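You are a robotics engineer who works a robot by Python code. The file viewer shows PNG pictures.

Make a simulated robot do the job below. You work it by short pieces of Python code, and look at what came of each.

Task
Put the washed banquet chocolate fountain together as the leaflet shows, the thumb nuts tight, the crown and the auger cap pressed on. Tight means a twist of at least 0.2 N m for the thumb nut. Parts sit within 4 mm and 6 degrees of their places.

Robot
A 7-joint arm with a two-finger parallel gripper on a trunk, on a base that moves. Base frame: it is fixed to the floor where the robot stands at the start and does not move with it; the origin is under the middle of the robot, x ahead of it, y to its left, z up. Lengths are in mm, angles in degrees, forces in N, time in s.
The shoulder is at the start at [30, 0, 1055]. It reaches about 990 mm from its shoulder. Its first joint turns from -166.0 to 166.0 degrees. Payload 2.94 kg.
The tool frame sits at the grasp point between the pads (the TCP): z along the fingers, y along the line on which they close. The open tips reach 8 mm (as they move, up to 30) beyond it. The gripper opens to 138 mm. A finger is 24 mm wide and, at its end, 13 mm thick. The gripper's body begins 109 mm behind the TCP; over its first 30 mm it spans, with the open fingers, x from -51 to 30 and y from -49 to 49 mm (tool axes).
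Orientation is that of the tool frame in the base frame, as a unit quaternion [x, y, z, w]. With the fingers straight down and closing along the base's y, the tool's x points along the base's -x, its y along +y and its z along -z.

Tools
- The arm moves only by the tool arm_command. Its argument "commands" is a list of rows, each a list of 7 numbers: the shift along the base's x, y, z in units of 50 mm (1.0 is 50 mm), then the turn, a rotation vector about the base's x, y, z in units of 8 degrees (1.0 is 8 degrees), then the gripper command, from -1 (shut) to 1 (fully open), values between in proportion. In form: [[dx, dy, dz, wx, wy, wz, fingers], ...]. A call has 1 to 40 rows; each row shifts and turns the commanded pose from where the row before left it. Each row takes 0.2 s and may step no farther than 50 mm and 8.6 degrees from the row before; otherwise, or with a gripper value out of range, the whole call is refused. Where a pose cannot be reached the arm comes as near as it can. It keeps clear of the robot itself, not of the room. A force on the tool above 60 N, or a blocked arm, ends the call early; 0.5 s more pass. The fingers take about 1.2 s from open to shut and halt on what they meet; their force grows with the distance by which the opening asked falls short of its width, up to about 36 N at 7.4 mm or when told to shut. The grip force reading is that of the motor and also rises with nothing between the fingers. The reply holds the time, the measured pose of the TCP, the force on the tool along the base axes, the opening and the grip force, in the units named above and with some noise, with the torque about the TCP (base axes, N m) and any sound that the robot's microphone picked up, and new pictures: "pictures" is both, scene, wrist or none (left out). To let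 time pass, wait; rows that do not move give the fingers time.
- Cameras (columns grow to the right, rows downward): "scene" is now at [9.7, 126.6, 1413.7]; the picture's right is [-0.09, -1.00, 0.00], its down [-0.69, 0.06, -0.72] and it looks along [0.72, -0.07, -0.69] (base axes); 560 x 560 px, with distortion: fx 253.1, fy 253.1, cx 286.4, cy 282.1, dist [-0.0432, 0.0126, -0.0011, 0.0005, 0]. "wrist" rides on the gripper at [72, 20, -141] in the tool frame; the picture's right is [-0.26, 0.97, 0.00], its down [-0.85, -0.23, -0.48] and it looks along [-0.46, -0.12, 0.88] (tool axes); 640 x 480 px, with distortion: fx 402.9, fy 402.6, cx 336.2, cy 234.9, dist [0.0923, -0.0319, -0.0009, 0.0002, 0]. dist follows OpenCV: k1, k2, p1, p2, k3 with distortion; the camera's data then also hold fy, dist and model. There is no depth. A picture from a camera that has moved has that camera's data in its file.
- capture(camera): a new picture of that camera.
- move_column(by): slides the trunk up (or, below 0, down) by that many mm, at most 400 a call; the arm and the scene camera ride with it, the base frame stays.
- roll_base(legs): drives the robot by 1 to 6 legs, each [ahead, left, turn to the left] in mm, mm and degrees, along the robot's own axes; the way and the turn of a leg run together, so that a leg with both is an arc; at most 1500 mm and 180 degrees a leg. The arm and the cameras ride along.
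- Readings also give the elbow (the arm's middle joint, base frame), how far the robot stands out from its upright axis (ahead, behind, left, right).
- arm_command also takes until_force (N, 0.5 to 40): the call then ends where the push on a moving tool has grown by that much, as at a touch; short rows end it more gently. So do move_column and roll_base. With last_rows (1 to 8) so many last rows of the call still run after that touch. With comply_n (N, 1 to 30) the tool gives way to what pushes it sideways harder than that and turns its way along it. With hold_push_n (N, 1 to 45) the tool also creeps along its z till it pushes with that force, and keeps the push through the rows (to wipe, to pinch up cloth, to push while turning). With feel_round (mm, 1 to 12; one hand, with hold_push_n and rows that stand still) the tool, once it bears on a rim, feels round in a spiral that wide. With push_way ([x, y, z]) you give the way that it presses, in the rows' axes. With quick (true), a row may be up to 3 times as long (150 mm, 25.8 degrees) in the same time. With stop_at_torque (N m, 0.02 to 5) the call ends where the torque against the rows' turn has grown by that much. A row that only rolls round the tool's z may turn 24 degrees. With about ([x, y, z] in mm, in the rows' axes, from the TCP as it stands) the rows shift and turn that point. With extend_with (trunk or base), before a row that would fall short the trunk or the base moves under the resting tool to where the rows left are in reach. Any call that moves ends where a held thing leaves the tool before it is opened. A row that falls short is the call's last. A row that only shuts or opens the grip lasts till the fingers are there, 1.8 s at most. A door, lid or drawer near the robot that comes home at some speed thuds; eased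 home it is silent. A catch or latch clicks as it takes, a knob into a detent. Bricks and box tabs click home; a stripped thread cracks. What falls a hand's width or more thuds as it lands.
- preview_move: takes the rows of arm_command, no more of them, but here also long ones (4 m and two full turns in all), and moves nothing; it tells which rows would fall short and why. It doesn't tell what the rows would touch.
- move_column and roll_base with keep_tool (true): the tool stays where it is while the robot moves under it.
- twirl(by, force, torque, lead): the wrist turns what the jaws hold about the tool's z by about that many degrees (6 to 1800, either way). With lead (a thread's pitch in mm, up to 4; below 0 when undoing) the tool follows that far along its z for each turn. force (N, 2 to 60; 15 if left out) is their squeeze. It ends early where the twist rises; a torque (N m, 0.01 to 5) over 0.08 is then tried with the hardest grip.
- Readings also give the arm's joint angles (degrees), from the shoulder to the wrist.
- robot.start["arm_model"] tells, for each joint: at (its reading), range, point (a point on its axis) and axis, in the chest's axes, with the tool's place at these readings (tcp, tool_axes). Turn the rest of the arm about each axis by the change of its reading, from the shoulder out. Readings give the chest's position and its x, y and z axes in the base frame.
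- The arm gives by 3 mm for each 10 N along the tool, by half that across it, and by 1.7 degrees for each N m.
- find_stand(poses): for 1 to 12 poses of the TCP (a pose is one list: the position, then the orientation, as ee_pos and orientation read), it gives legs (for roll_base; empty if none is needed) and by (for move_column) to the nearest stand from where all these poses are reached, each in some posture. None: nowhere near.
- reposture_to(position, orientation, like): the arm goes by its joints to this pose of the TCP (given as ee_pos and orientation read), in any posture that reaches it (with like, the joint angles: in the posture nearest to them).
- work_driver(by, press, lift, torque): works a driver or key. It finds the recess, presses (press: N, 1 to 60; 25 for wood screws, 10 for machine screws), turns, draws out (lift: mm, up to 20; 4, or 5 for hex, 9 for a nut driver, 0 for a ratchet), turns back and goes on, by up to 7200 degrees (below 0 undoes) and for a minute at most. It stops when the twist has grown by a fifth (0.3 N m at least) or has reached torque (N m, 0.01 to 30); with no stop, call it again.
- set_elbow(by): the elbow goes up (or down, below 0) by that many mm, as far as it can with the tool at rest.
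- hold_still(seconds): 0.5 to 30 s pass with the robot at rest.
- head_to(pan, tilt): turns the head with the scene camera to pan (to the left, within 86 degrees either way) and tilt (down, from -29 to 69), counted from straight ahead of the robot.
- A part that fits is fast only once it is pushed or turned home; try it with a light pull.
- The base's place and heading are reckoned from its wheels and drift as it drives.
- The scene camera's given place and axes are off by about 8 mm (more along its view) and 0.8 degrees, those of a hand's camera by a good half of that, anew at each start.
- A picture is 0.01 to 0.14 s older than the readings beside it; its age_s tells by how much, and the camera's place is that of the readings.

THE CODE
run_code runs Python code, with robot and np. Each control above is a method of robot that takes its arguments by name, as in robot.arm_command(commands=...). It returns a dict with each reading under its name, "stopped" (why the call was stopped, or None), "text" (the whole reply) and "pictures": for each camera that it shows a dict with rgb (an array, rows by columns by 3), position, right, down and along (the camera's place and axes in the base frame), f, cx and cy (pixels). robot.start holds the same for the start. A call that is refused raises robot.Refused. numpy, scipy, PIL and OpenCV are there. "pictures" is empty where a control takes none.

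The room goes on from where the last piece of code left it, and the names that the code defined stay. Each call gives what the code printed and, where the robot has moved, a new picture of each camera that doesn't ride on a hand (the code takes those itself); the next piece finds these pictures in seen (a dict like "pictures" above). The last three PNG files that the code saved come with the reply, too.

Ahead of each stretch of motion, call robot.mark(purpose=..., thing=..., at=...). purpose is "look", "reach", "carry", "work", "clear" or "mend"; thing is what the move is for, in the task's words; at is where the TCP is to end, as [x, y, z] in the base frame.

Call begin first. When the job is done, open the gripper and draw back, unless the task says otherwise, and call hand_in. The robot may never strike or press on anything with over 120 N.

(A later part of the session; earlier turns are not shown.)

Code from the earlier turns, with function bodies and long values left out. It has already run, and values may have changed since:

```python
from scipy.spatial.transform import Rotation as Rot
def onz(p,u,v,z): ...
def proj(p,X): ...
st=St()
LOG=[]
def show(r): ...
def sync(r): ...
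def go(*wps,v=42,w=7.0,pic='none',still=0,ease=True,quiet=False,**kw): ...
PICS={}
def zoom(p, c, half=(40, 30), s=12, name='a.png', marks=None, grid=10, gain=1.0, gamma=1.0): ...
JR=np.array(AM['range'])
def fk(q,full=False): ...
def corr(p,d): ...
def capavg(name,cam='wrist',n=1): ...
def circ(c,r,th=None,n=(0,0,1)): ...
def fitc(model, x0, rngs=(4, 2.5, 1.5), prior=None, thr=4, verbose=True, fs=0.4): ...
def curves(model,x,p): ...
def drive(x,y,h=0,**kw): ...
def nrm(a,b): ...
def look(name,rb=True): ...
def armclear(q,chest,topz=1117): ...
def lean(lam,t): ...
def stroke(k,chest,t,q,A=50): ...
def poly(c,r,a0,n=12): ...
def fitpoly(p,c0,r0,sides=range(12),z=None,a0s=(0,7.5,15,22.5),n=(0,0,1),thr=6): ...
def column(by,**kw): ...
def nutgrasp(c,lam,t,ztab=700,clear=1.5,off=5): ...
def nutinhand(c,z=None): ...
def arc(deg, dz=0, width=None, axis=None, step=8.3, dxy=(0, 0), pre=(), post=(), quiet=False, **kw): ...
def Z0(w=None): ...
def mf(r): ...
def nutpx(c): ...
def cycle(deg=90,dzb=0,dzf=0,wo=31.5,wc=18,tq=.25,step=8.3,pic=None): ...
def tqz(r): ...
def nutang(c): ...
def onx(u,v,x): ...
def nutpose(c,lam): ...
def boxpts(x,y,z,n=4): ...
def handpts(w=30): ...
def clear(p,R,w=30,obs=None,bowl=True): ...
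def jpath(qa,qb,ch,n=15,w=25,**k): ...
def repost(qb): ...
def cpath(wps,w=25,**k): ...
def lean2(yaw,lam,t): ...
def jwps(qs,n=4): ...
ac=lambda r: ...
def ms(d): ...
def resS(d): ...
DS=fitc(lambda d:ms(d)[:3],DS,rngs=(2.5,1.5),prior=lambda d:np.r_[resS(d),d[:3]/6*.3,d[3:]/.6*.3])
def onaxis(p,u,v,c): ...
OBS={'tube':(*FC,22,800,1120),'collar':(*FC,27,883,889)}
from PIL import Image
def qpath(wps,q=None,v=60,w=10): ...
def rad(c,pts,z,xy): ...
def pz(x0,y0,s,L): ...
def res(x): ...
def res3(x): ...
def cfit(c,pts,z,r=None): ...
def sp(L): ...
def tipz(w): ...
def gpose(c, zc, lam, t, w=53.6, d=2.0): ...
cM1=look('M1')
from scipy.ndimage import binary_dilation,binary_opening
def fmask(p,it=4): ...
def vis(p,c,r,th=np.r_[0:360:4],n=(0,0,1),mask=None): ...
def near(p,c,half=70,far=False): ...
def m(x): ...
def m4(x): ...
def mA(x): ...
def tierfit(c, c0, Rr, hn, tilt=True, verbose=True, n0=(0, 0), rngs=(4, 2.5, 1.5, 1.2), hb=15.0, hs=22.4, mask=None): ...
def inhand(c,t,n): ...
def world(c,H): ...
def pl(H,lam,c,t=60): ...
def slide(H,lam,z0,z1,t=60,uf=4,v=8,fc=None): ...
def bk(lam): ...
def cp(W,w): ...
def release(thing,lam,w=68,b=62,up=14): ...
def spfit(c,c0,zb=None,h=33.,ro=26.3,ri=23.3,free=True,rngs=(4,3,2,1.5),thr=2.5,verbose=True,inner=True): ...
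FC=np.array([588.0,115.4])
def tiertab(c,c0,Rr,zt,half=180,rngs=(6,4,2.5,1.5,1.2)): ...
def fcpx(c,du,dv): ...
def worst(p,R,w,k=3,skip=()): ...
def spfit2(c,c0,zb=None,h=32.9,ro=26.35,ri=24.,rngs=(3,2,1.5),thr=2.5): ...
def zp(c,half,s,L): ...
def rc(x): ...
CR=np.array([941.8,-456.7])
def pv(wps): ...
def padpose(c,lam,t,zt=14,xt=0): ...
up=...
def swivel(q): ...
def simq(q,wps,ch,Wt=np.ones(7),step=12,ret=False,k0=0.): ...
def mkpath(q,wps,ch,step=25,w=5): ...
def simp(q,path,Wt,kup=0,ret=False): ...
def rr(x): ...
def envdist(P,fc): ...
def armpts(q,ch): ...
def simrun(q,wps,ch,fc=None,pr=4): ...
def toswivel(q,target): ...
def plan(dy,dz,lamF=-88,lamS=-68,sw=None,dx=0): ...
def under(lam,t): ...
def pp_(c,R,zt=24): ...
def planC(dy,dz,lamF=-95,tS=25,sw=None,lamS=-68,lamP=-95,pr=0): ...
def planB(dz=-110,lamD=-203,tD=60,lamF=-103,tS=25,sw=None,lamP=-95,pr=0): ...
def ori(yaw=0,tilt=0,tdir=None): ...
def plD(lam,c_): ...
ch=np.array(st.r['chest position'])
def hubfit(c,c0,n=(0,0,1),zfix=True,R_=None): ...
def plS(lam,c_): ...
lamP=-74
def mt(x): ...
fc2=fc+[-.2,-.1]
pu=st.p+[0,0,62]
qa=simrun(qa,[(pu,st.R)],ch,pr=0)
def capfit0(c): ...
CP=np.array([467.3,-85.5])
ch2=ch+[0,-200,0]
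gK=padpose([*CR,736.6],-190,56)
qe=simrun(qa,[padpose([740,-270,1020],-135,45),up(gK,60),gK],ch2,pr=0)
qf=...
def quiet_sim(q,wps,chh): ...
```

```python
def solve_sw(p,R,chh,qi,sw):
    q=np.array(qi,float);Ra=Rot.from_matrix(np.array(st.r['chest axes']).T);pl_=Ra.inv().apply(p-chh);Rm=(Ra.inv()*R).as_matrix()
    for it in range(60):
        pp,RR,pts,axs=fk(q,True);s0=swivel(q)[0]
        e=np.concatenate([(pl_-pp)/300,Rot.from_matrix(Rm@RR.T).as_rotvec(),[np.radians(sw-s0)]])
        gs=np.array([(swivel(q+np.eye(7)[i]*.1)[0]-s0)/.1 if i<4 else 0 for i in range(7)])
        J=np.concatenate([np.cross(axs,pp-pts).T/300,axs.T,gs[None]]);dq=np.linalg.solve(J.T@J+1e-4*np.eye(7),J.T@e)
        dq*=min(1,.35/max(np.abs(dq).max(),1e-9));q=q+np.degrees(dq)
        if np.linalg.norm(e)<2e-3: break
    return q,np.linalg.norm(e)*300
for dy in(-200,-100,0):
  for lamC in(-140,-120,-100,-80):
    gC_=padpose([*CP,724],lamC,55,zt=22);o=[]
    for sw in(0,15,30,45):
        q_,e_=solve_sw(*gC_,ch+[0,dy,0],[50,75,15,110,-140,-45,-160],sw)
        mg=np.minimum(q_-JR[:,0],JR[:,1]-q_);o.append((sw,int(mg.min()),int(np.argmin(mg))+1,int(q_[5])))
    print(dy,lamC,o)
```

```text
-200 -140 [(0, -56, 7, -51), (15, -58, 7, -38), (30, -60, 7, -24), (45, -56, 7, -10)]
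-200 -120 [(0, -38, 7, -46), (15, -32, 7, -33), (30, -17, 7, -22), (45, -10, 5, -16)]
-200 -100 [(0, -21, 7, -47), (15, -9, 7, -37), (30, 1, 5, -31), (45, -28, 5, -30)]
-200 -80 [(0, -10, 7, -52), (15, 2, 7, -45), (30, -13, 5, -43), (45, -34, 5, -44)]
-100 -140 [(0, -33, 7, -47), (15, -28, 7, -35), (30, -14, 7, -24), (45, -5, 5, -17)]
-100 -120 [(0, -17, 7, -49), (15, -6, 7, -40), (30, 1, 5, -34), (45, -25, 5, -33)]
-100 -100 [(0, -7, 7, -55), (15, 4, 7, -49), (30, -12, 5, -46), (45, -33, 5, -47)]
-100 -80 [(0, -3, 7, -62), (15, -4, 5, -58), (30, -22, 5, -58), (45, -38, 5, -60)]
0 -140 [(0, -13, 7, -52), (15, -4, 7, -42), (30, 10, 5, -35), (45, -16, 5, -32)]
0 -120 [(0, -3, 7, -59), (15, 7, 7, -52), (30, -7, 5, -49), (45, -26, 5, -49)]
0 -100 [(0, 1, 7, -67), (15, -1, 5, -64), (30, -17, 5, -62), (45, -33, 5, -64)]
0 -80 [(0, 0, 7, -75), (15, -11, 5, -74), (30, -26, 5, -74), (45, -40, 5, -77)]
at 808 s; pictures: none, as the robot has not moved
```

```python
ch2=ch+[0,-200,0];Ra=Rot.from_matrix(np.array(st.r['chest axes']).T)
gK=padpose([*CR,736.6],-185,56)
for hz,bkk,sw in((120,30,15),(150,60,25)):
    pK=(gK[0]+bk(-185)*bkk+[0,0,hz],gK[1])
    qK,e_=solve_sw(*pK,ch2,[45,85,15,60,90,20,45],sw);print(qK.round(),e_)
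    for s_ in np.linspace(0,1,11):
        q_=qa*(1-s_)+qK*s_;pp,RR=fk(q_);P=Ra.apply(pp)+ch2;Rw=Ra*Rot.from_matrix(RR);X=P+Rw.apply(handpts(50))
        print('  ',P.round(),Rw.apply([0,0,1]).round(2),'hand min z',X[:,2].min().round(),'max x',X[:,0].max().round(),'fount',round(envdist(X,FC)),'arm',round(envdist(armpts(q_,ch2)[0],FC)-65))
    qe=simrun(qK,[up(gK,60),gK],ch2,pr=0)
    qf=simrun(qe,[up(gK,60),padpose([760,-200,1030],-140,56),padpose([610,70,1215],-97,56),padpose([*FC,1222],-92,56),padpose([*FC,1145],-92,56)],ch2,pr=0)
    gC_=padpose([*CP,724],-100,55,zt=22)
    qg=simrun(qf,[padpose([586,20,1165],-92,56),padpose([500,-120,950],-100,55),up(gC_,60),gC_],ch2,pr=0)
    qh=simrun(qg,[up(gC_,60),padpose([500,-120,950],-100,55),padpose([580,70,1220],-92,55),padpose([*FC,1180],-92,55)],ch2,pr=0)
```

```text
[ 46.  75.  15.  73. 119.  24.  23.] 0.05834741779882895
   [ 593. -102. 1212.] [-0.11  0.37 -0.92] hand min z 1180.0 max x 686.0 fount 176 arm 304
   [ 719.  -53. 1226.] [ 0.25  0.6  -0.76] hand min z 1192.0 max x 767.0 fount 166 arm 299
   [ 842.  -68. 1257.] [ 0.6   0.61 -0.51] hand min z 1226.0 max x 890.0 fount 271 arm 317
   [ 935. -148. 1276.] [ 0.87  0.4  -0.29] hand min z 1237.0 max x 974.0 fount 344 arm 329
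   [ 981. -267. 1256.] [ 0.98  0.06 -0.2 ] hand min z 1208.0 max x 1018.0 fount 372 arm 324
   [ 974. -383. 1188.] [ 0.92 -0.27 -0.28] hand min z 1141.0 max x 1012.0 fount 372 arm 319
   [ 933. -457. 1085.] [ 0.76 -0.44 -0.48] hand min z 1044.0 max x 971.0 fount 375 arm 317
   [ 888. -471.  978.] [ 0.61 -0.4  -0.69] hand min z 943.0 max x 937.0 fount 354 arm 318
   [ 868. -446.  899.] [ 0.57 -0.21 -0.79] hand min z 851.0 max x 917.0 fount 343 arm 320
   [ 879. -426.  864.] [ 0.67 -0.05 -0.74] hand min z 818.0 max x 925.0 fount 363 arm 323
   [ 900. -453.  864.] [ 0.83 -0.07 -0.56] hand min z 838.0 max x 935.0 fount 364 arm 324
 min fountain 292 head 374 err 1.1 end [ 42.  98.  14.  44. 104.  23.  38.] [ 16. 684.]
 min fountain 134 head 182 err 2.0 end [ 34.  17.  31. 129.  60.  58.  44.] [  9. 366.]
 min fountain 158 head 231 err 1.2 end [ 60.  83.   9. 111.  44.  39.  -4.] [ 13. 461.]
 min fountain 154 head 185 err 1.2 end [ 35.  11.  32. 127.  58.  63.  50.] [  6. 376.]
[ 56.  71.  25.  83. 123.  21.   9.] 0.1799360414444307
   [ 593. -102. 1212.] [-0.11  0.37 -0.92] hand min z 1180.0 max x 686.0 fount 176 arm 304
   [ 714.  -49. 1226.] [ 0.24  0.62 -0.75] hand min z 1192.0 max x 761.0 fount 160 arm 296
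   [ 832.  -63. 1258.] [ 0.6   0.64 -0.49] hand min z 1227.0 max x 881.0 fount 262 arm 312
   [ 923. -145. 1276.] [ 0.87  0.42 -0.27] hand min z 1238.0 max x 962.0 fount 336 arm 332
   [ 964. -268. 1254.] [ 0.98  0.06 -0.19] hand min z 1206.0 max x 1001.0 fount 367 arm 329
   [ 952. -386. 1183.] [ 0.92 -0.28 -0.28] hand min z 1136.0 max x 990.0 fount 366 arm 328
   [ 904. -456. 1079.] [ 0.75 -0.44 -0.49] hand min z 1037.0 max x 941.0 fount 369 arm 328
   [ 855. -465.  976.] [ 0.6  -0.38 -0.71] hand min z 942.0 max x 903.0 fount 342 arm 329
   [ 835. -435.  907.] [ 0.57 -0.18 -0.8 ] hand min z 859.0 max x 884.0 fount 331 arm 330
   [ 849. -416.  885.] [ 0.68 -0.02 -0.73] hand min z 838.0 max x 896.0 fount 355 arm 331
   [ 870. -450.  894.] [ 0.83 -0.07 -0.56] hand min z 868.0 max x 905.0 fount 363 arm 332
 min fountain 301 head 374 err 2.9 end [ 47. 100.  28.  44.  93.  17.  36.] [ 31. 684.]
 min fountain 134 head 195 err 3.2 end [ 48.  21.  47. 129.  55.  53.  48.] [ 15. 366.]
 min fountain 158 head 250 err 1.3 end [ 68.  85.  16. 111.  29.  34.   8.] [ 23. 461.]
 min fountain 154 head 197 err 1.3 end [ 50.  14.  49. 127.  55.  59.  53.] [ 11. 376.]
at 808 s; pictures: none, as the robot has not moved
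```

```python
cs=corr(capavg('X6s','scene'),DS);print('appliance',onz(cs,327,262,900).round(),onz(cs,238,266,900).round(),'counter',onz(cs,348,274,900).round())
p0_=st.p.copy();pu=p0_+bk(lamP)*65+[0,0,62]
robot.mark(purpose='clear',thing='stabiliser',at=[float(v) for v in pu])
go((p0_,st.R,54),quiet=True)
r=go((p0_+[0,0,28],st.R,56),(pu,st.R,62),v=22,still=2)
c=cX7=look('X7');sX7=capavg('X7s','scene')
zoom(c,proj(c,[*FC,1135])[0],(60,60),8,'b.png',grid=20,marks=[proj(c,circ([*fc2,1119.6],22.3)),proj(c,circ([*fc2,1131.2],9.55))])
zoom(sX7,(331,302),(22,22),20,'a.png')
```

```text
appliance [1020.    6.  900.] [1033.  381.  900.] counter [937. -62. 900.]
t 810.7 stop None | p [609.7, 35.3, 1211.3] z [-0.106  0.373 -0.922] yaw -74.2 | F [0.7, -1.0, 0.7] T [-0.03, -0.01, 0.01] | w 60.8 gf 0.1 | J [1.9, 15.3, -26.0, 99.2, -157.2, -84.3, -140.2]
   >> ['mean force: [-0.32, 0.19, 0.05]', "joints allow a turn about the tool's z of: [340.0, -30.0]"]
at 811 s; pictures: scene, b.png, a.png
```

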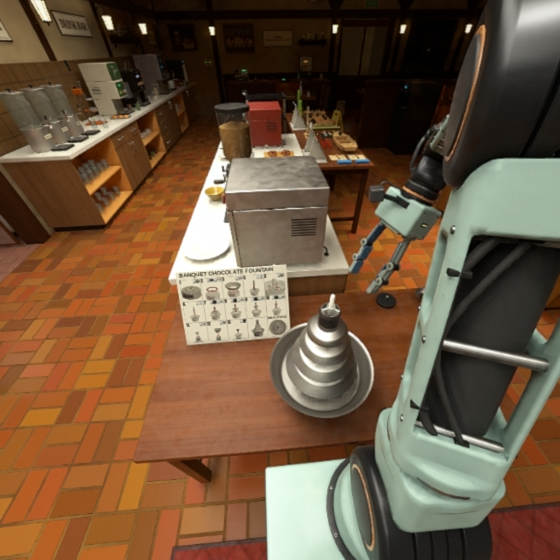

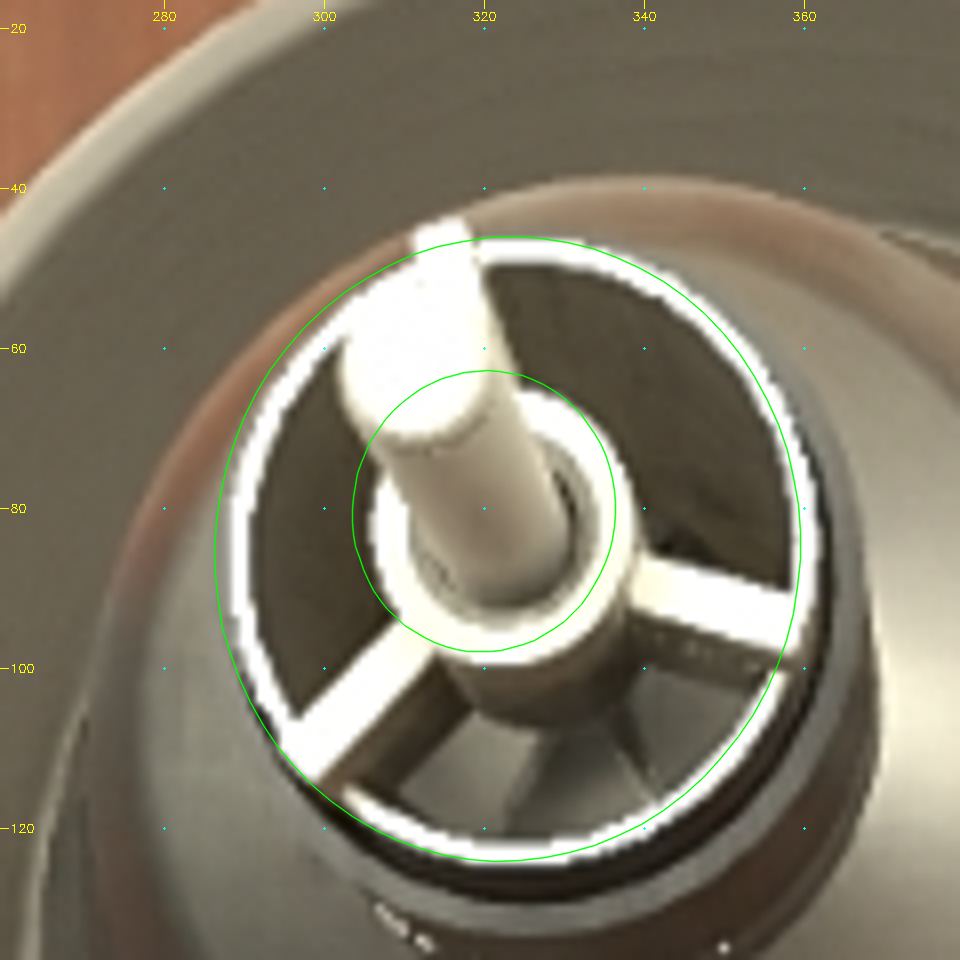

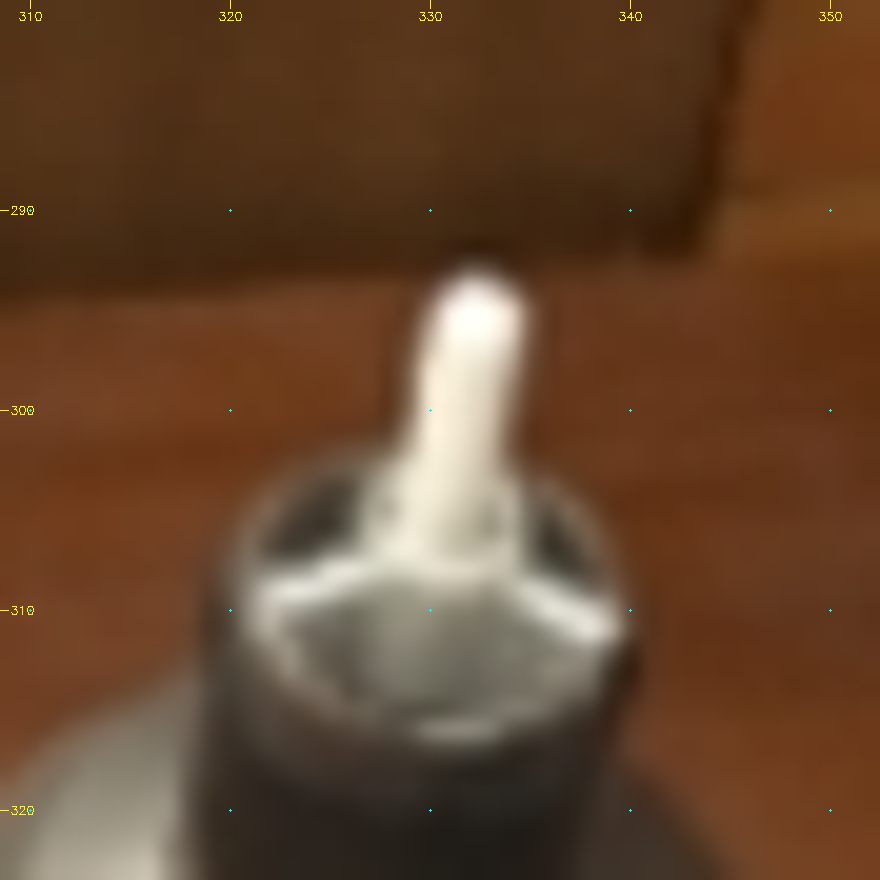

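```python
def bowlfit(p,c0):
    cs=corr(p,DS)
    def m(x): return [(cs,[x[0],x[1],861],x[2],vis(cs,[c0[0],c0[1],861],160,np.r_[0:360:5]))]
    return fitc(m,[c0[0],c0[1],160.2],(3,2,1.5)),cs
b0,cs0=bowlfit(sX7,FC);rod0=onz(cs0,332.3,295.2,1165.7);print(rod0)
robot.mark(purpose='reach',thing='crown',at=[925.,-452.,745.])
r=drive(190.3,-75)
sY=capavg('Y0s','scene');b1,cs1=bowlfit(sY,FC);print(b1-b0)
u=proj(cs1,rod0)[0];print(u);zoom(sY,u+[0,7],(22,22),20,'a.png',marks=[u])
```

```text
fit [587.62 113.69 160.06] n [64] med 0.15 rms 0.42
[ 592.03140349  114.38239976 1165.7       ]
t 813.1 stop None | p [609.4, -162.5, 1212.1] z [-0.106  0.373 -0.922] yaw -74.3 | F [-0.5, 0.2, 0.2] T [-0.01, 0.0, -0.01] | w 60.8 gf 0.0 | J [1.8, 15.3, -26.0, 99.3, -157.2, -84.3, -140.2]
base [193.9, -73.7, -0.7] [193.4, -75.3, 1229.5]
fit [584.67 110.32 157.09] n [66] med 0.32 rms 0.51
[-2.9507005  -3.36865966 -2.96730154]
[245.30955865 301.72362372]
at 813 s; pictures: scene, a.png
```

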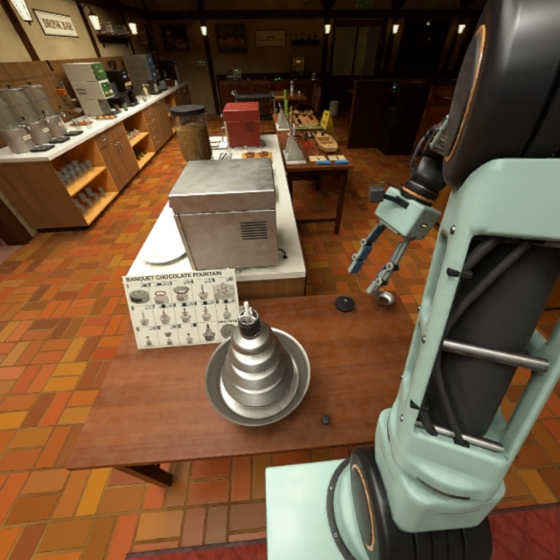

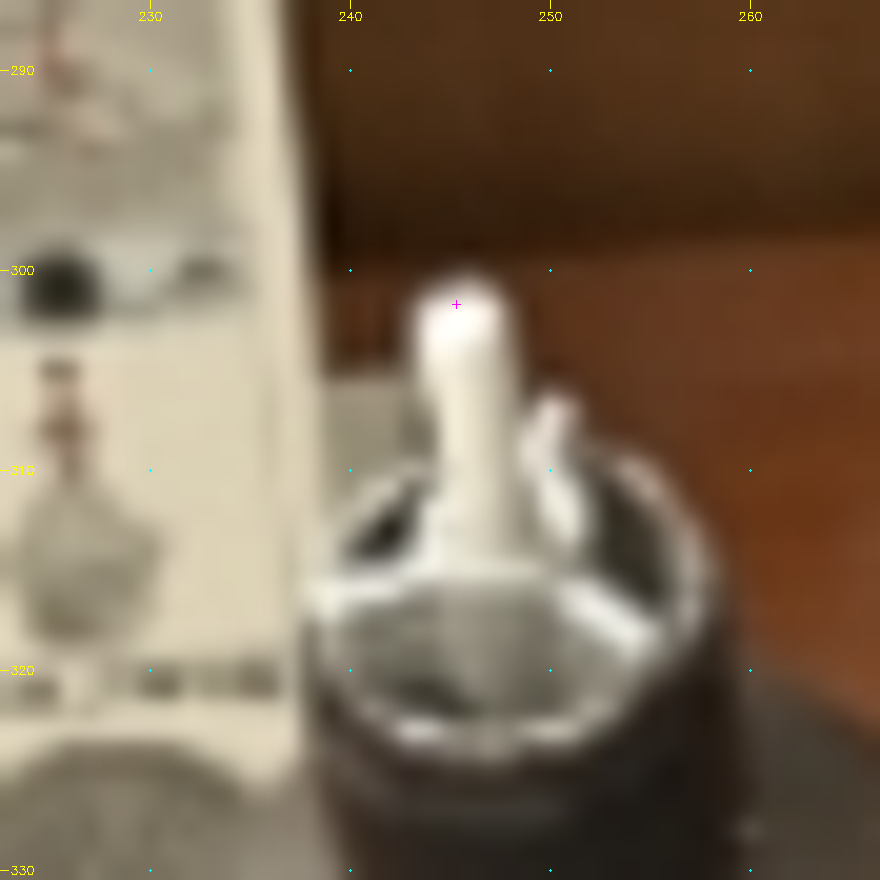

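```python
dFC=onz(cs1,245.6,302.6,1165.7)[:2]-rod0[:2];print(dFC)
FC7=FC.copy();FC=np.array([587.6,114.9])+dFC;CUR=8
for k,v in list(OBS.items()): OBS[k]=(v[0]+dFC[0],v[1]+dFC[1],*v[2:])
CR=CR+dFC;CP=CP+dFC
ch=np.array(st.r['chest position']);lamK=-186;tK=56
gK=padpose([*CR,736.6],lamK,tK);pK=(gK[0]+bk(lamK)*55+[0,0,145],gK[1])
qK,e_=solve_sw(*pK,ch,[45,85,15,60,90,20,45],18);print(qK.round(),e_,pK[0])
robot.mark(purpose='mend',thing='crown',at=[float(v) for v in pK[0]])
try:
    r=robot.reposture_to(position=[float(v) for v in pK[0]],orientation=[float(v) for v in pK[1].as_quat()],like=[float(v) for v in qK]);LOG.append(r);sync(r);show(r)
    c=cY1=look('Y1');Image.fromarray(PICS['Y1']['rgb']).save('a.png')
except robot.Refused as e: print('refused',e)
```

```text
[-2.65302194 -0.68090798]
[ 51.  71.  18.  81. 124.  24.  16.] 0.3947906349265696 [ 872.90532956 -450.41863017  889.42870065]
t 820.5 stop None | p [874.2, -448.8, 889.8] z [ 0.824 -0.087 -0.561] yaw 174.0 | F [0.0, -0.7, -0.9] T [0.03, 0.01, 0.01] | w 60.8 gf 0.2 | J [50.6, 70.1, 17.7, 81.6, 123.3, 24.1, 16.3]
at 821 s; pictures: scene, a.png
```

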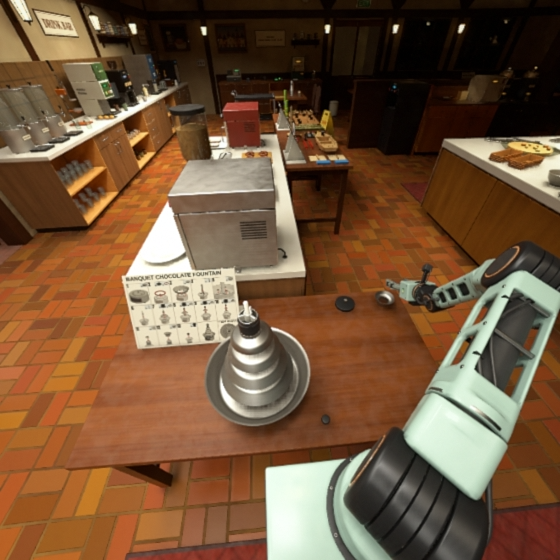

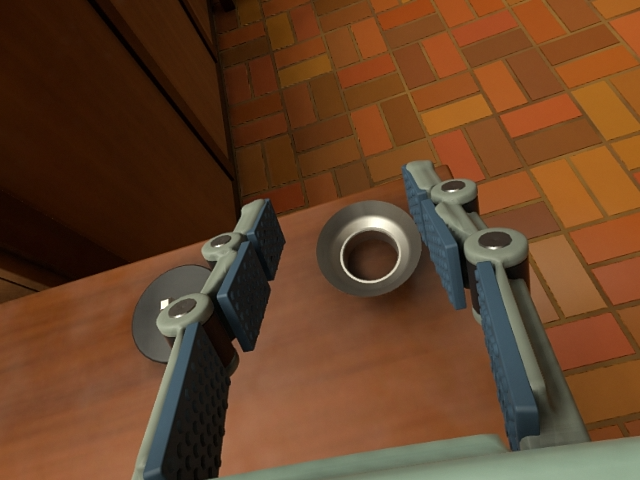

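```python
def crownfit(c,c0,n0=(0,0),tilt=False,rngs=(6,4,2.5,1.5),free=False,zprior=None,verbose=True):
    # c0: rim centre
    c0=np.array(c0,float);N0=nrm(*n0);fmask(c)
    mk=binary_dilation(c['_fm']&(c['rgb'][:,:,2].astype(int)>c['rgb'][:,:,0].astype(int)+8),iterations=3)
    tr=vis(c,c0,43,np.r_[0:360:3],N0,mk)
    def m(x):
        n=nrm(x[3],x[4]) if tilt else N0;t=np.array(x[:3])
        return [(c,t,43.,tr,n),(c,t-n*18,22.9,near(c,c0,100,True),n,-1),(c,t-n*36.6,23.6,near(c,c0,45,True),n)]
    x=fitc(m,[*c0,*n0] if tilt else list(c0),rngs,verbose=verbose,prior=(lambda x:[(x[2]-zprior)*2]) if zprior else None);crownfit.m=m;crownfit.x=x
    return x[:3],(nrm(x[3],x[4]) if tilt else N0)
t0_=onz(c,369,247.5,736.6);print(t0_)
t,n=crownfit(c,t0_,zprior=736.6)
zoom(c,(369,248),(62,56),8,'a.png',marks=curves(crownfit.m,crownfit.x,c),gamma=.7,grid=20)
CR=t[:2];gK=padpose([*CR,736.6],lamK,tK,zt=13,xt=-2)
W=[(gK[0]+bk(lamK)*12+[0,0,45],gK[1],104),(gK[0],gK[1],98)]
print(pv(W),worst(*gK,104,skip=('crown',)));simrun(st.r['joint angles'],W,ch,pr=0)
```

```text
[ 939.09377409 -457.88110462  736.6       ]
fit [ 941.42 -456.81  737.08] n [108, 51, 3] med 0.18 rms 0.54
every row is in reach [('stand', 64), ('peg', 97), ('bowl', 335)]
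 min fountain 288 head 374 err 1.8 end [ 43.  99.  19.  42. 101.  20.  38.] [ 21. 687.]
at 821 s; pictures: scene, a.png
```

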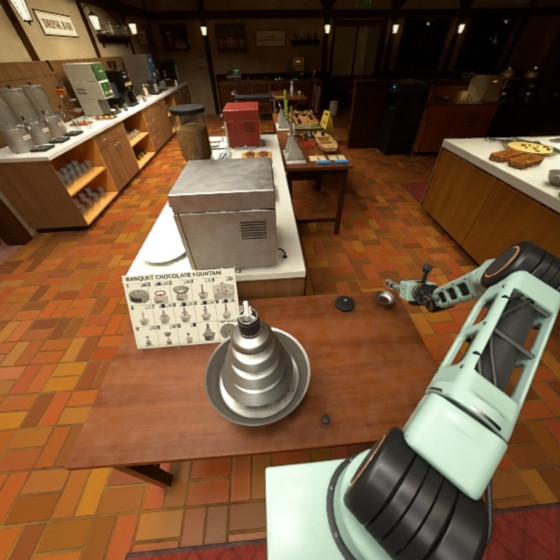

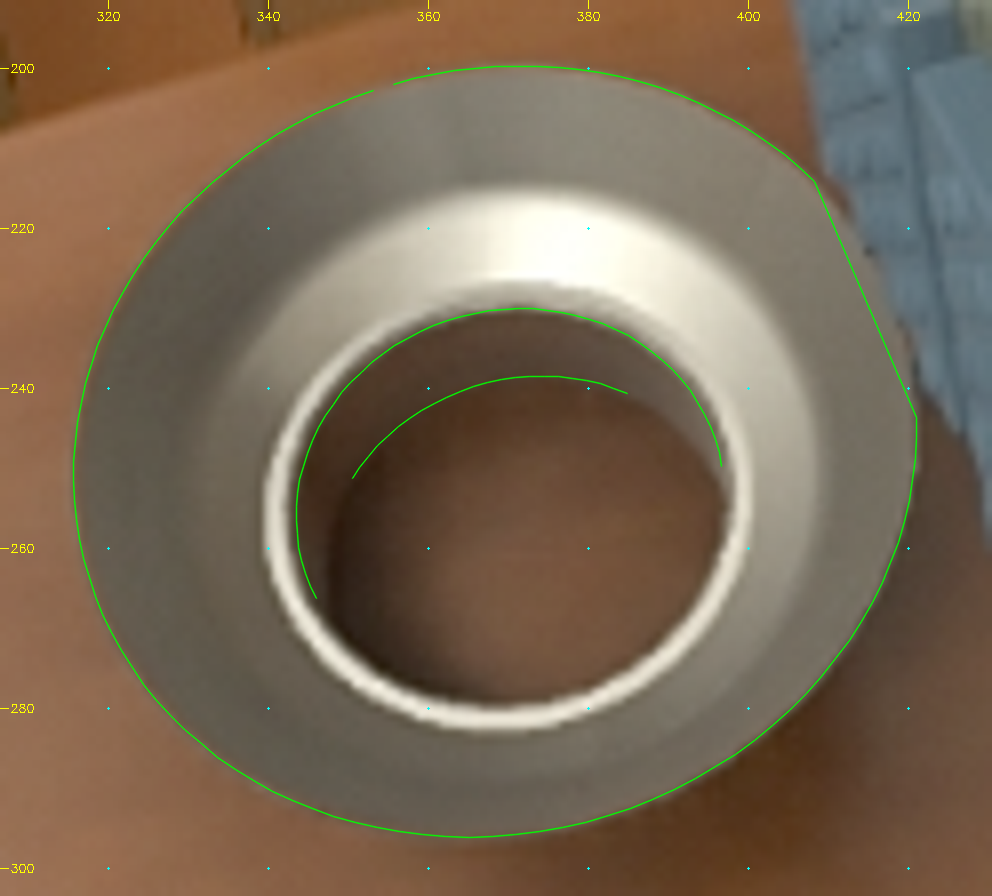

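```python
robot.mark(purpose='reach',thing='crown',at=[float(v) for v in gK[0]])
r=go((gK[0]+bk(lamK)*25+[0,0,75],gK[1],104),(gK[0]+bk(lamK)*4+[0,0,22],gK[1],104),(gK[0],gK[1],99),v=24,still=1)
c=cY2=look('Y2',rb=False);t,n=crownfit(c,[*CR,736.8],zprior=736.6);print(inhand(c,t,n))
zoom(c,(350,225),(140,105),4,'a.png',marks=curves(crownfit.m,crownfit.x,c),gamma=.7,grid=20)
```

```text
t 822.8 stop None | p [930.0, -456.4, 744.5] z [ 0.825 -0.086 -0.559] yaw 173.9 | F [0.1, 0.2, -0.7] T [-0.02, 0.03, 0.02] | w 98.3 gf 0.1 | J [43.1, 98.6, 18.0, 43.2, 102.0, 20.5, 37.9]
   >> ["joints allow a turn about the tool's z of: [130.0, -250.0]"]
fit [ 940.68 -457.66  736.02] n [119, 43, 1] med 0.19 rms 0.27
(array([-0.89440924,  0.38820118, 13.3485525 ]), array([ 0.82904379, -0.00242628, -0.55917842]))
at 823 s; pictures: scene, a.png
```

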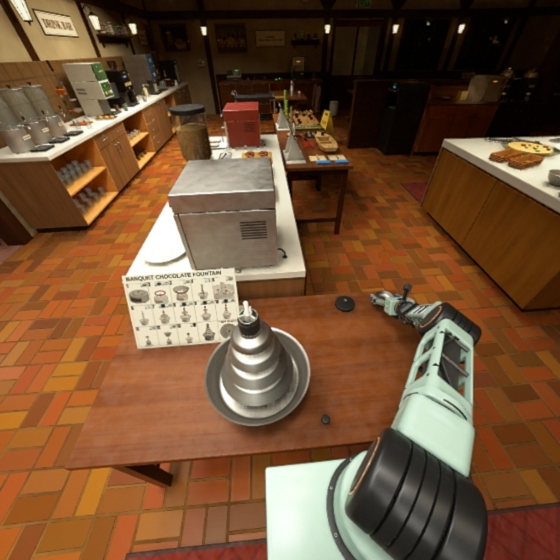

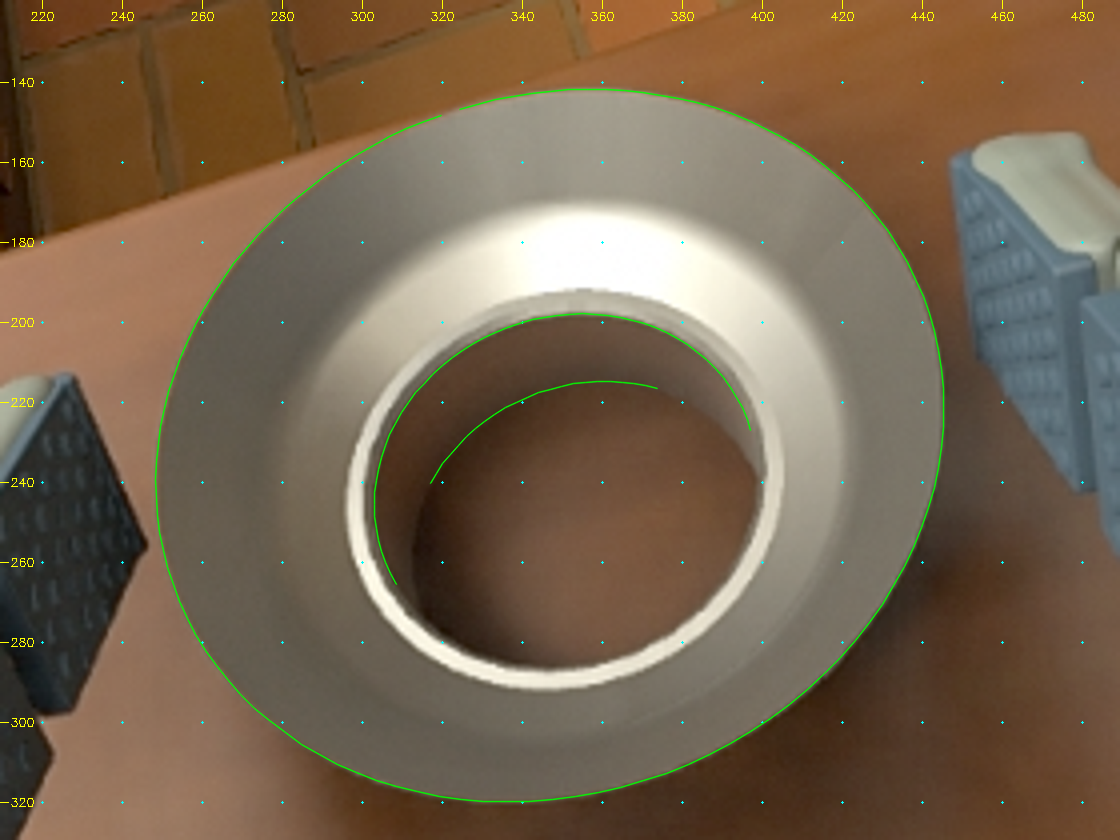

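```python
tY=t.copy()
def m(x): return [(c,[tY[0],tY[1],x[0]],x[1],near(c,tY,105),None,1),(c,[tY[0],tY[1],x[0]],x[2],near(c,tY,100),None,-1)]
xr=fitc(m,[719,26.3,24],(3,2,1.5));print(tY[2]-xr[0])
KN=(tY[2]-xr[0],xr[1],xr[2])
def crownfit(c,c0,n0=(0,0),tilt=True,rngs=(5,3,2,1.5),verbose=True):
    c0=np.array(c0,float);N0=nrm(*n0);fmask(c)
    mk=binary_dilation(c['_fm']&(c['rgb'][:,:,2].astype(int)>c['rgb'][:,:,0].astype(int)+8),iterations=3)
    tr=vis(c,c0,43,np.r_[0:360:3],N0,mk)
    def m(x):
        n=nrm(x[3],x[4]) if tilt else N0;t=np.array(x[:3])
        return [(c,t,43.,tr,n),(c,t-n*KN[0],KN[1],near(c,c0,105),n,1),(c,t-n*KN[0],KN[2],near(c,c0,100),n,-1)]
    x=fitc(m,[*c0,*n0] if tilt else list(c0),rngs,verbose=verbose);crownfit.m=m;crownfit.x=x
    return x[:3],(nrm(x[3],x[4]) if tilt else N0)
print(crownfit(c,tY))
r=go((st.p,st.R,'shut'),still=2)
c=cY3=look('Y3',rb=False);t,n=crownfit(c,tY);HK=inhand(c,t,n);print(t,n,HK)
if 82<r['gripper_width']<88:
    robot.mark(purpose='carry',thing='crown',at=[float(v) for v in pl(HK,-92,[*FC,1145.6],tK)[0]])
    r=go((st.p+[-4,0,40],st.R),v=15,still=2)
    c=cY4=look('Y4',rb=False);t,n=world(c,HK);t,n=crownfit(c,t,n[:2]);HK=inhand(c,t,n);print(t,n,HK)
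zoom(c,(350,225),(140,105),4,'a.png',marks=curves(crownfit.m,crownfit.x,c),gamma=.7,grid=20)
```

```text
fit [719.02  26.    24.03] n [48, 51] med 0.06 rms 0.11
17.001299439646004
fit [ 940.72 -457.61  735.81   -0.      0.  ] n [119, 48, 51] med 0.09 rms 0.13
(array([ 940.71978035, -457.61424787,  735.80736998]), array([-0.0034966 ,  0.00184226,  0.99999219]))
t 823.9 stop None | p [929.7, -456.6, 744.5] z [ 0.825 -0.086 -0.559] yaw 173.9 | F [0.8, 0.2, -0.2] T [0.0, 0.01, 0.02] | w 84.8 gf 35.5 | J [43.1, 98.6, 18.0, 43.3, 102.0, 20.5, 37.8]
   >> ['mean force: [-0.11, -0.01, 0.09]', "joints allow a turn about the tool's z of: [130.0, -250.0]"]
fit [ 940.82 -457.3   735.76   -0.      0.  ] n [107, 48, 51] med 0.08 rms 0.18
[ 940.82257594 -457.30080281  735.75983955] [-0.00373329  0.00217552  0.99999066] (array([-0.9271075 , -0.23310196, 13.76657467]), array([ 0.82675316, -0.00438205, -0.56254779]))
t 825.4 stop None | p [928.0, -456.6, 785.2] z [ 0.825 -0.086 -0.559] yaw 173.9 | F [-0.7, 0.0, -0.7] T [0.01, 0.01, 0.01] | w 84.8 gf 35.2 | J [45.6, 91.2, 19.8, 53.5, 108.0, 19.6, 30.1]
   >> ['mean force: [0.43, 0.16, -0.96]', "joints allow a turn about the tool's z of: [150.0, -250.0]"]
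fit [ 938.28 -457.77  776.81    0.      0.  ] n [109, 48, 51] med 0.09 rms 0.22
[ 938.27597292 -457.76739023  776.81307719] [3.73232999e-04 4.14882637e-03 9.99991324e-01] (array([-0.81154525, -0.27305854, 13.70473438]), array([ 0.82917666, -0.00674506, -0.55894594]))
at 825 s; pictures: scene, a.png
```

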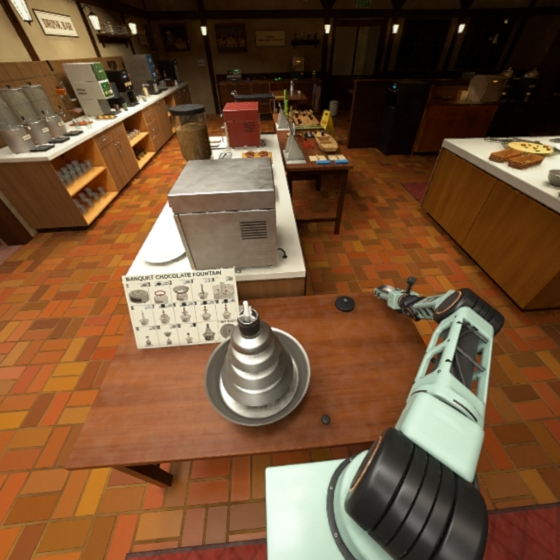

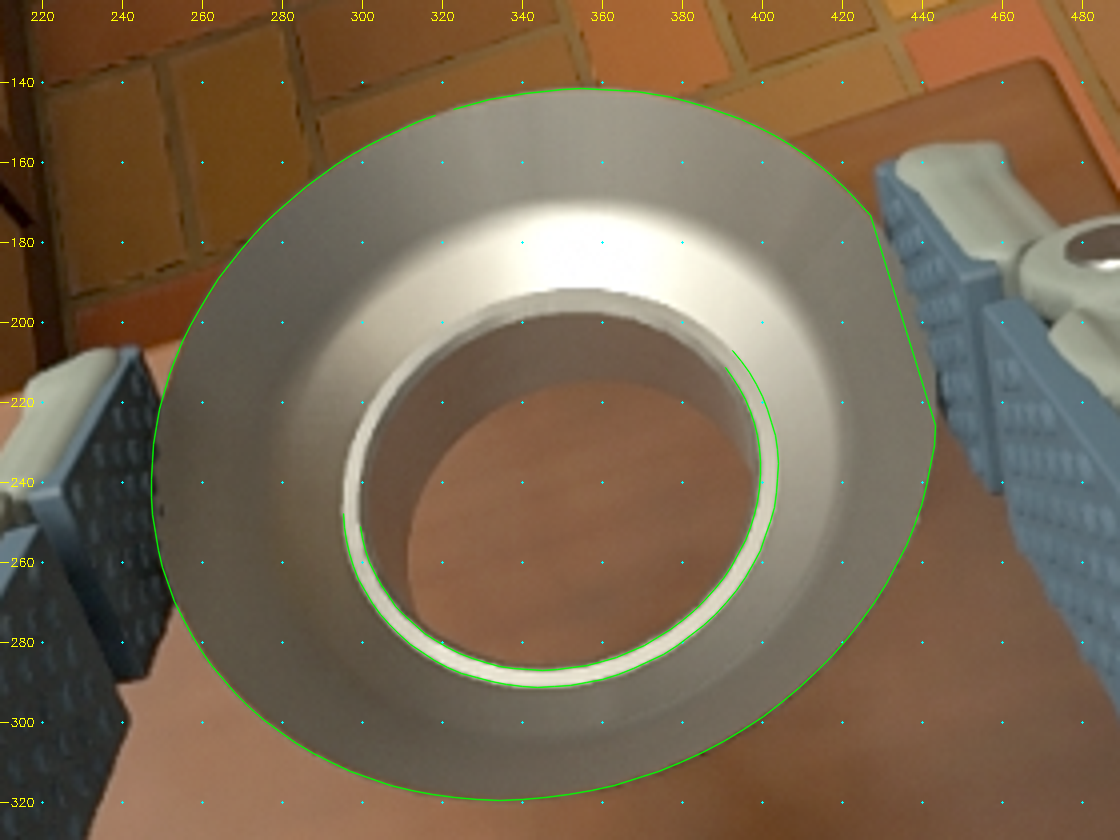

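```python
lamF=-92
def plK(lam,c_): return pl(HK,lam,c_,tK)
W=[plK(-178,[915,-430,850]),plK(-138,[760,-190,1040]),plK(lamF-7,[615,55,1212]),plK(lamF,[*FC,1220]),plK(lamF,[*FC,1200])]
simrun(st.r['joint angles'],W+[plK(lamF,[*FC,1145])],ch,pr=0);txt=pv(W+[plK(lamF,[*FC,1140])]);print(txt)
OBS.pop('crown',None);d=cp(W,85);print(sorted(d.items(),key=lambda z:z[1])[:4])
if 'every row' in txt:
    r=go(*W,v=34,w=6,quiet=True)
    r=go(plK(lamF,[*FC,1170.5]),v=12,still=2)
    c=cY5=look('Y5');t,n=world(c,HK);t,n=crownfit(c,t,n[:2]);HK=inhand(c,t,n);print(t,n,HK)
    zoom(c,(350,235),(70,65),7,'a.png',marks=[proj(c,circ([*FC,1119.6],22.35)),proj(c,circ([*FC,1165.7],5)),proj(c,circ([*FC,1131.2],9.55))],gamma=.8,grid=20)
    sY5=capavg('Y5s','scene');zoom(sY5,(246,308),(28,28),16,'b.png')
```

```text
min fountain 134 head 184 err 1.7 end [ 38.  17.  34. 129.  58.  58.  45.] [ 10. 366.]
every row is in reach
[('rod', 41), ('tube', 65), ('sp', 74), ('stand', 96)]
t 832.8 stop None | p [582.5, 102.1, 1176.3] z [ 0.024  0.828 -0.56 ] yaw -91.9 | F [0.1, 0.0, -1.2] T [-0.01, -0.01, 0.06] | w 84.8 gf 36.0 | J [39.0, 13.7, 35.2, 128.4, 57.7, 61.5, 48.3]
   >> ['mean force: [-0.23, 0.22, -1.26]', "joints allow a turn about the tool's z of: [120.0, -330.0]"]
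fit [ 5.82980e+02  1.13380e+02  1.16895e+03  1.00000e-02 -0.00000e+00] n [89, 53, 51] med 0.17 rms 0.3
[ 582.98214416  113.38027502 1168.94521718] [ 0.00558403 -0.00116318  0.99998373] (array([-0.84109541, -0.15464321, 13.64015788]), array([ 8.28590358e-01,  1.62096247e-04, -5.59855332e-01]))
at 833 s; pictures: scene, a.png, b.png
```

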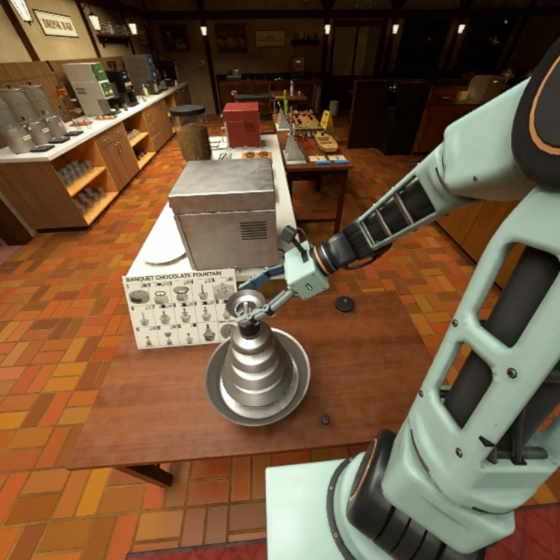

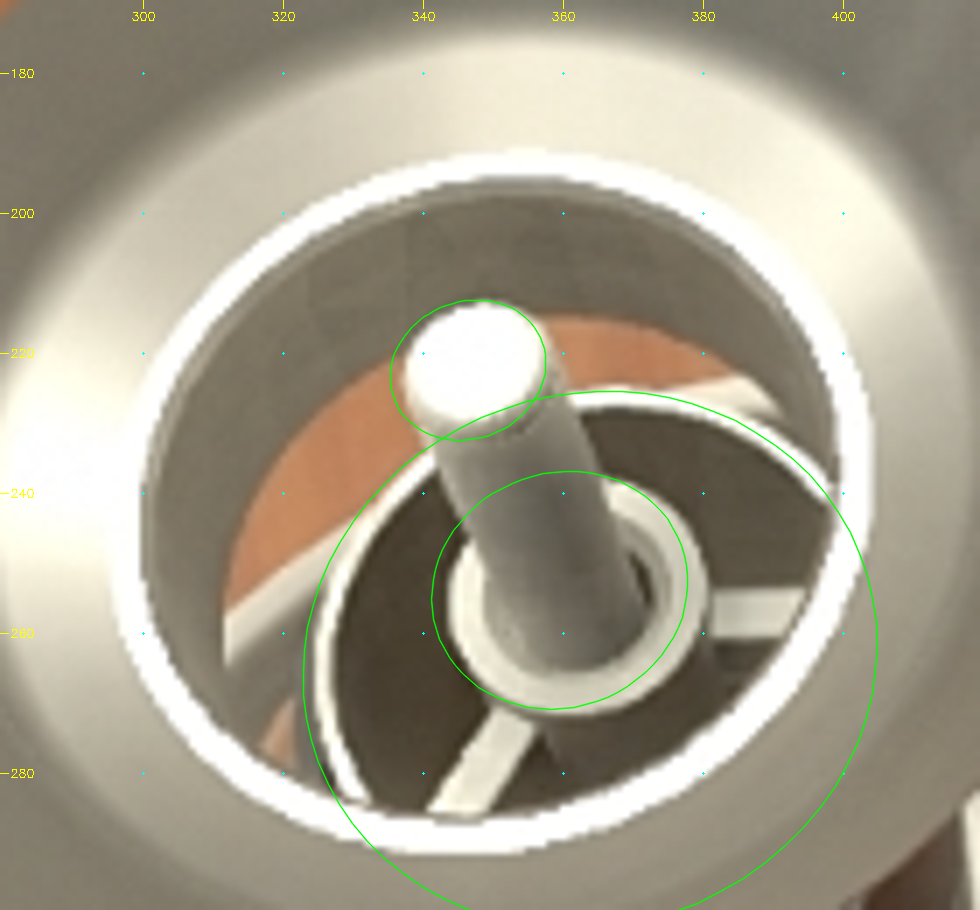

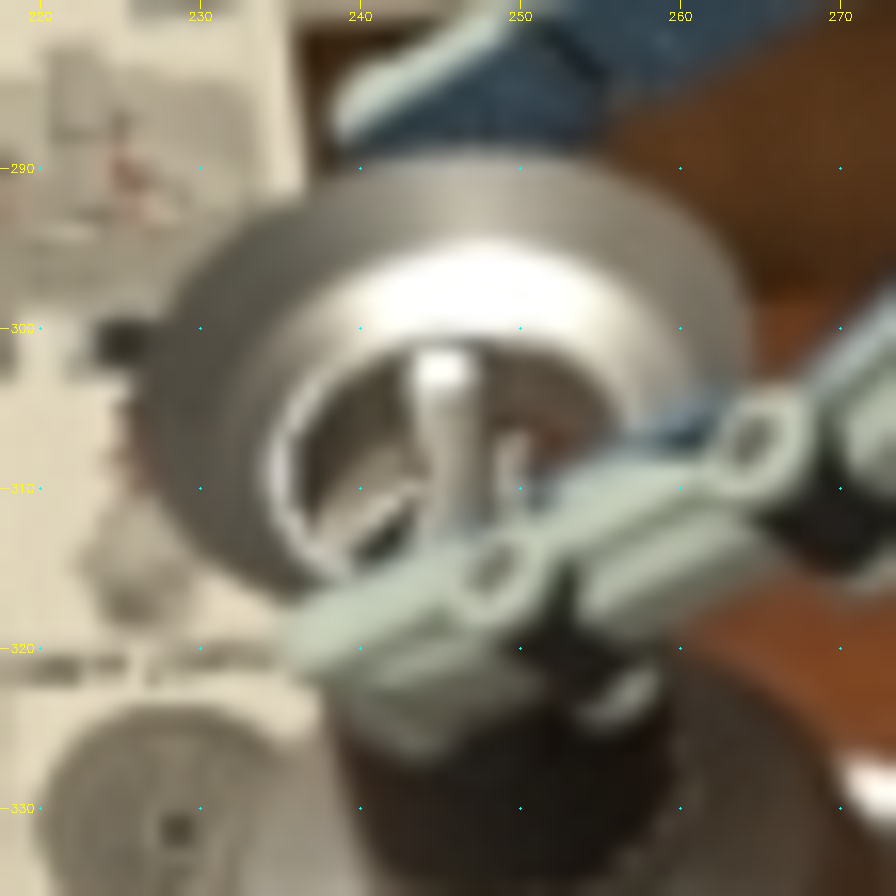

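```python
def sel(cen,r_,f): return np.array([a for a in np.r_[0:360:3] if f(proj(c,circ(cen,r_,[a]))[0])])
f0=FC+[1,0]
th_o=sel([*f0,1119.6],22.35,lambda u:(u[0]<338 and 236<u[1]<276) or (364<u[0]<394 and u[1]<238))
th_h=sel([*f0,1131.2],9.55,lambda u:(u[0]>369 and not 252<u[1]<263) or (u[0]<349 and u[1]>248) or (u[1]>268 and u[0]>358))
def m(x): return [(c,[x[0],x[1],1119.6],20.8,th_o,None,-1),(c,[x[0],x[1],1119.6],22.4,th_o,None,1),(c,[x[2],x[3],1131.0],9.55,th_h,None,1)]
x=fitc(m,[*f0,*f0],(3,2,1.5));print('crown bottom',t-n*36.3,'rod',onz(c,347.6,222.2,1165.7))
zoom(c,(355,250),(50,45),10,'a.png',marks=curves(m,x,c),gamma=.8,grid=20)
```

```text
fit [585.85 114.23 586.11 113.48] n [38, 37, 66] med 0.08 rms 0.16
crown bottom [ 582.77944394  113.42249856 1132.64580768] rod [ 585.51184055  114.07877499 1165.7       ]
at 833 s; pictures: a.png
```

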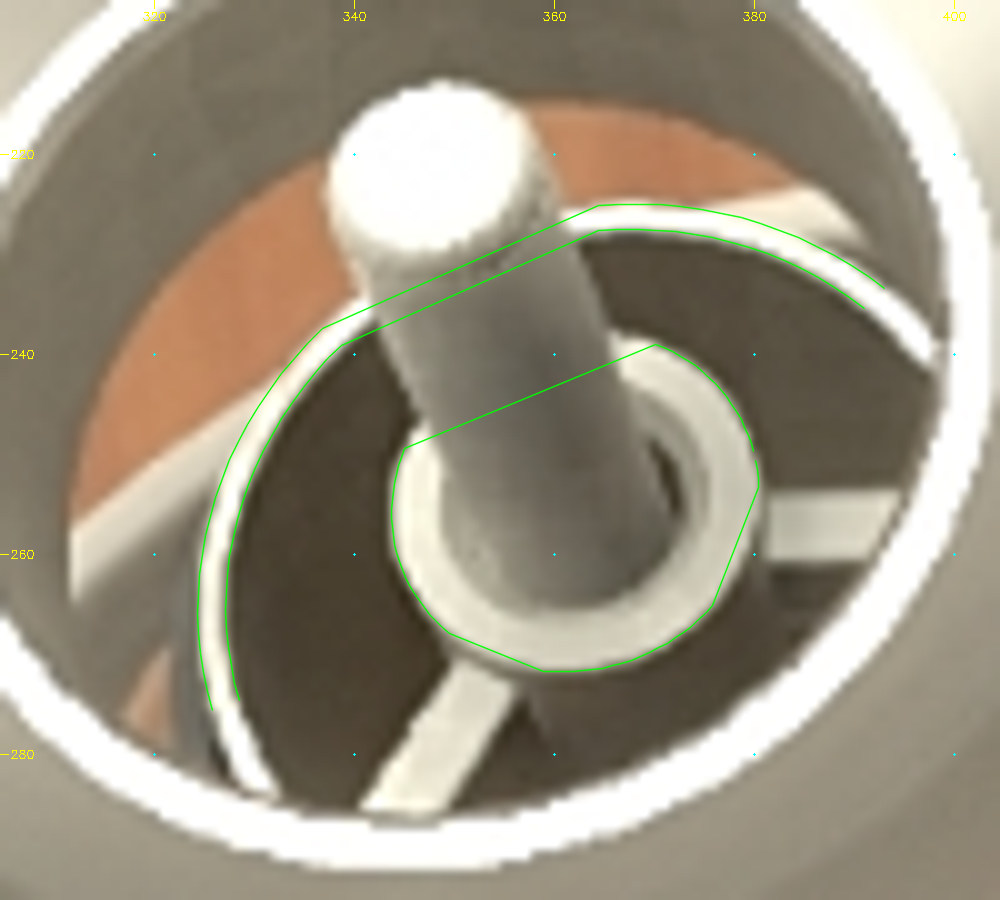

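```python
FC=np.array([585.95,113.9]);nn_=np.array([.8285,-.003,-.56]);HK=(HK[0],nn_/np.linalg.norm(nn_))
r=go(plK(lamF,[*FC,1167.2]),v=2,quiet=True)
r=go(plK(lamF,[*FC,1143]),v=1.6,until_force=4,still=2)
c=cY6=look('Y6');t,n=world(c,HK);t,n=crownfit(c,t,n[:2]);print(t,n,inhand(c,t,n),'bottom',t-n*36.3)
zoom(c,(345,225),(70,70),7,'a.png',marks=[proj(c,circ([*FC,1119.6],22.35)),proj(c,circ([*FC,1165.7],5)),proj(c,circ([*FC,1131.2],9.55))],gamma=.8,grid=20)
sY6=capavg('Y6s','scene');zoom(sY6,(246,312),(28,28),16,'b.png',gamma=.7)
```

```text
t 837.4 stop stopped in row 16: the force on the tool changed by as much as was asked; the commanded pose now lies on the row's line, as far along as the tool got | p [586.7, 103.3, 1153.2] z [ 0.027  0.83  -0.558] yaw -92.1 | F [0.3, 1.0, -3.1] T [0.04, -0.07, -0.01] | w 84.8 gf 35.0 | J [38.0, 17.4, 34.7, 129.0, 58.0, 58.2, 45.4]
   >> ["joints allow a turn about the tool's z of: [130.0, -330.0]", 'heard: snap', "stopped in row 16: the force on the tool changed by as much as was asked; the commanded pose now lies on the row's line, as far along as the tool got"]
fit [ 5.86650e+02  1.14720e+02  1.14558e+03  0.00000e+00 -1.00000e-02] n [94, 53, 51] med 0.15 rms 0.26
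[ 586.64896643  114.71868074 1145.58108992] [ 5.37577514e-04 -5.92029691e-03  9.99982330e-01] (array([-0.91620101, -0.24106585, 13.72995873]), array([ 0.82653579, -0.00330398, -0.56287447])) bottom [ 586.62945236  114.93358751 1109.28173133]
at 837 s; pictures: scene, a.png, b.png
```

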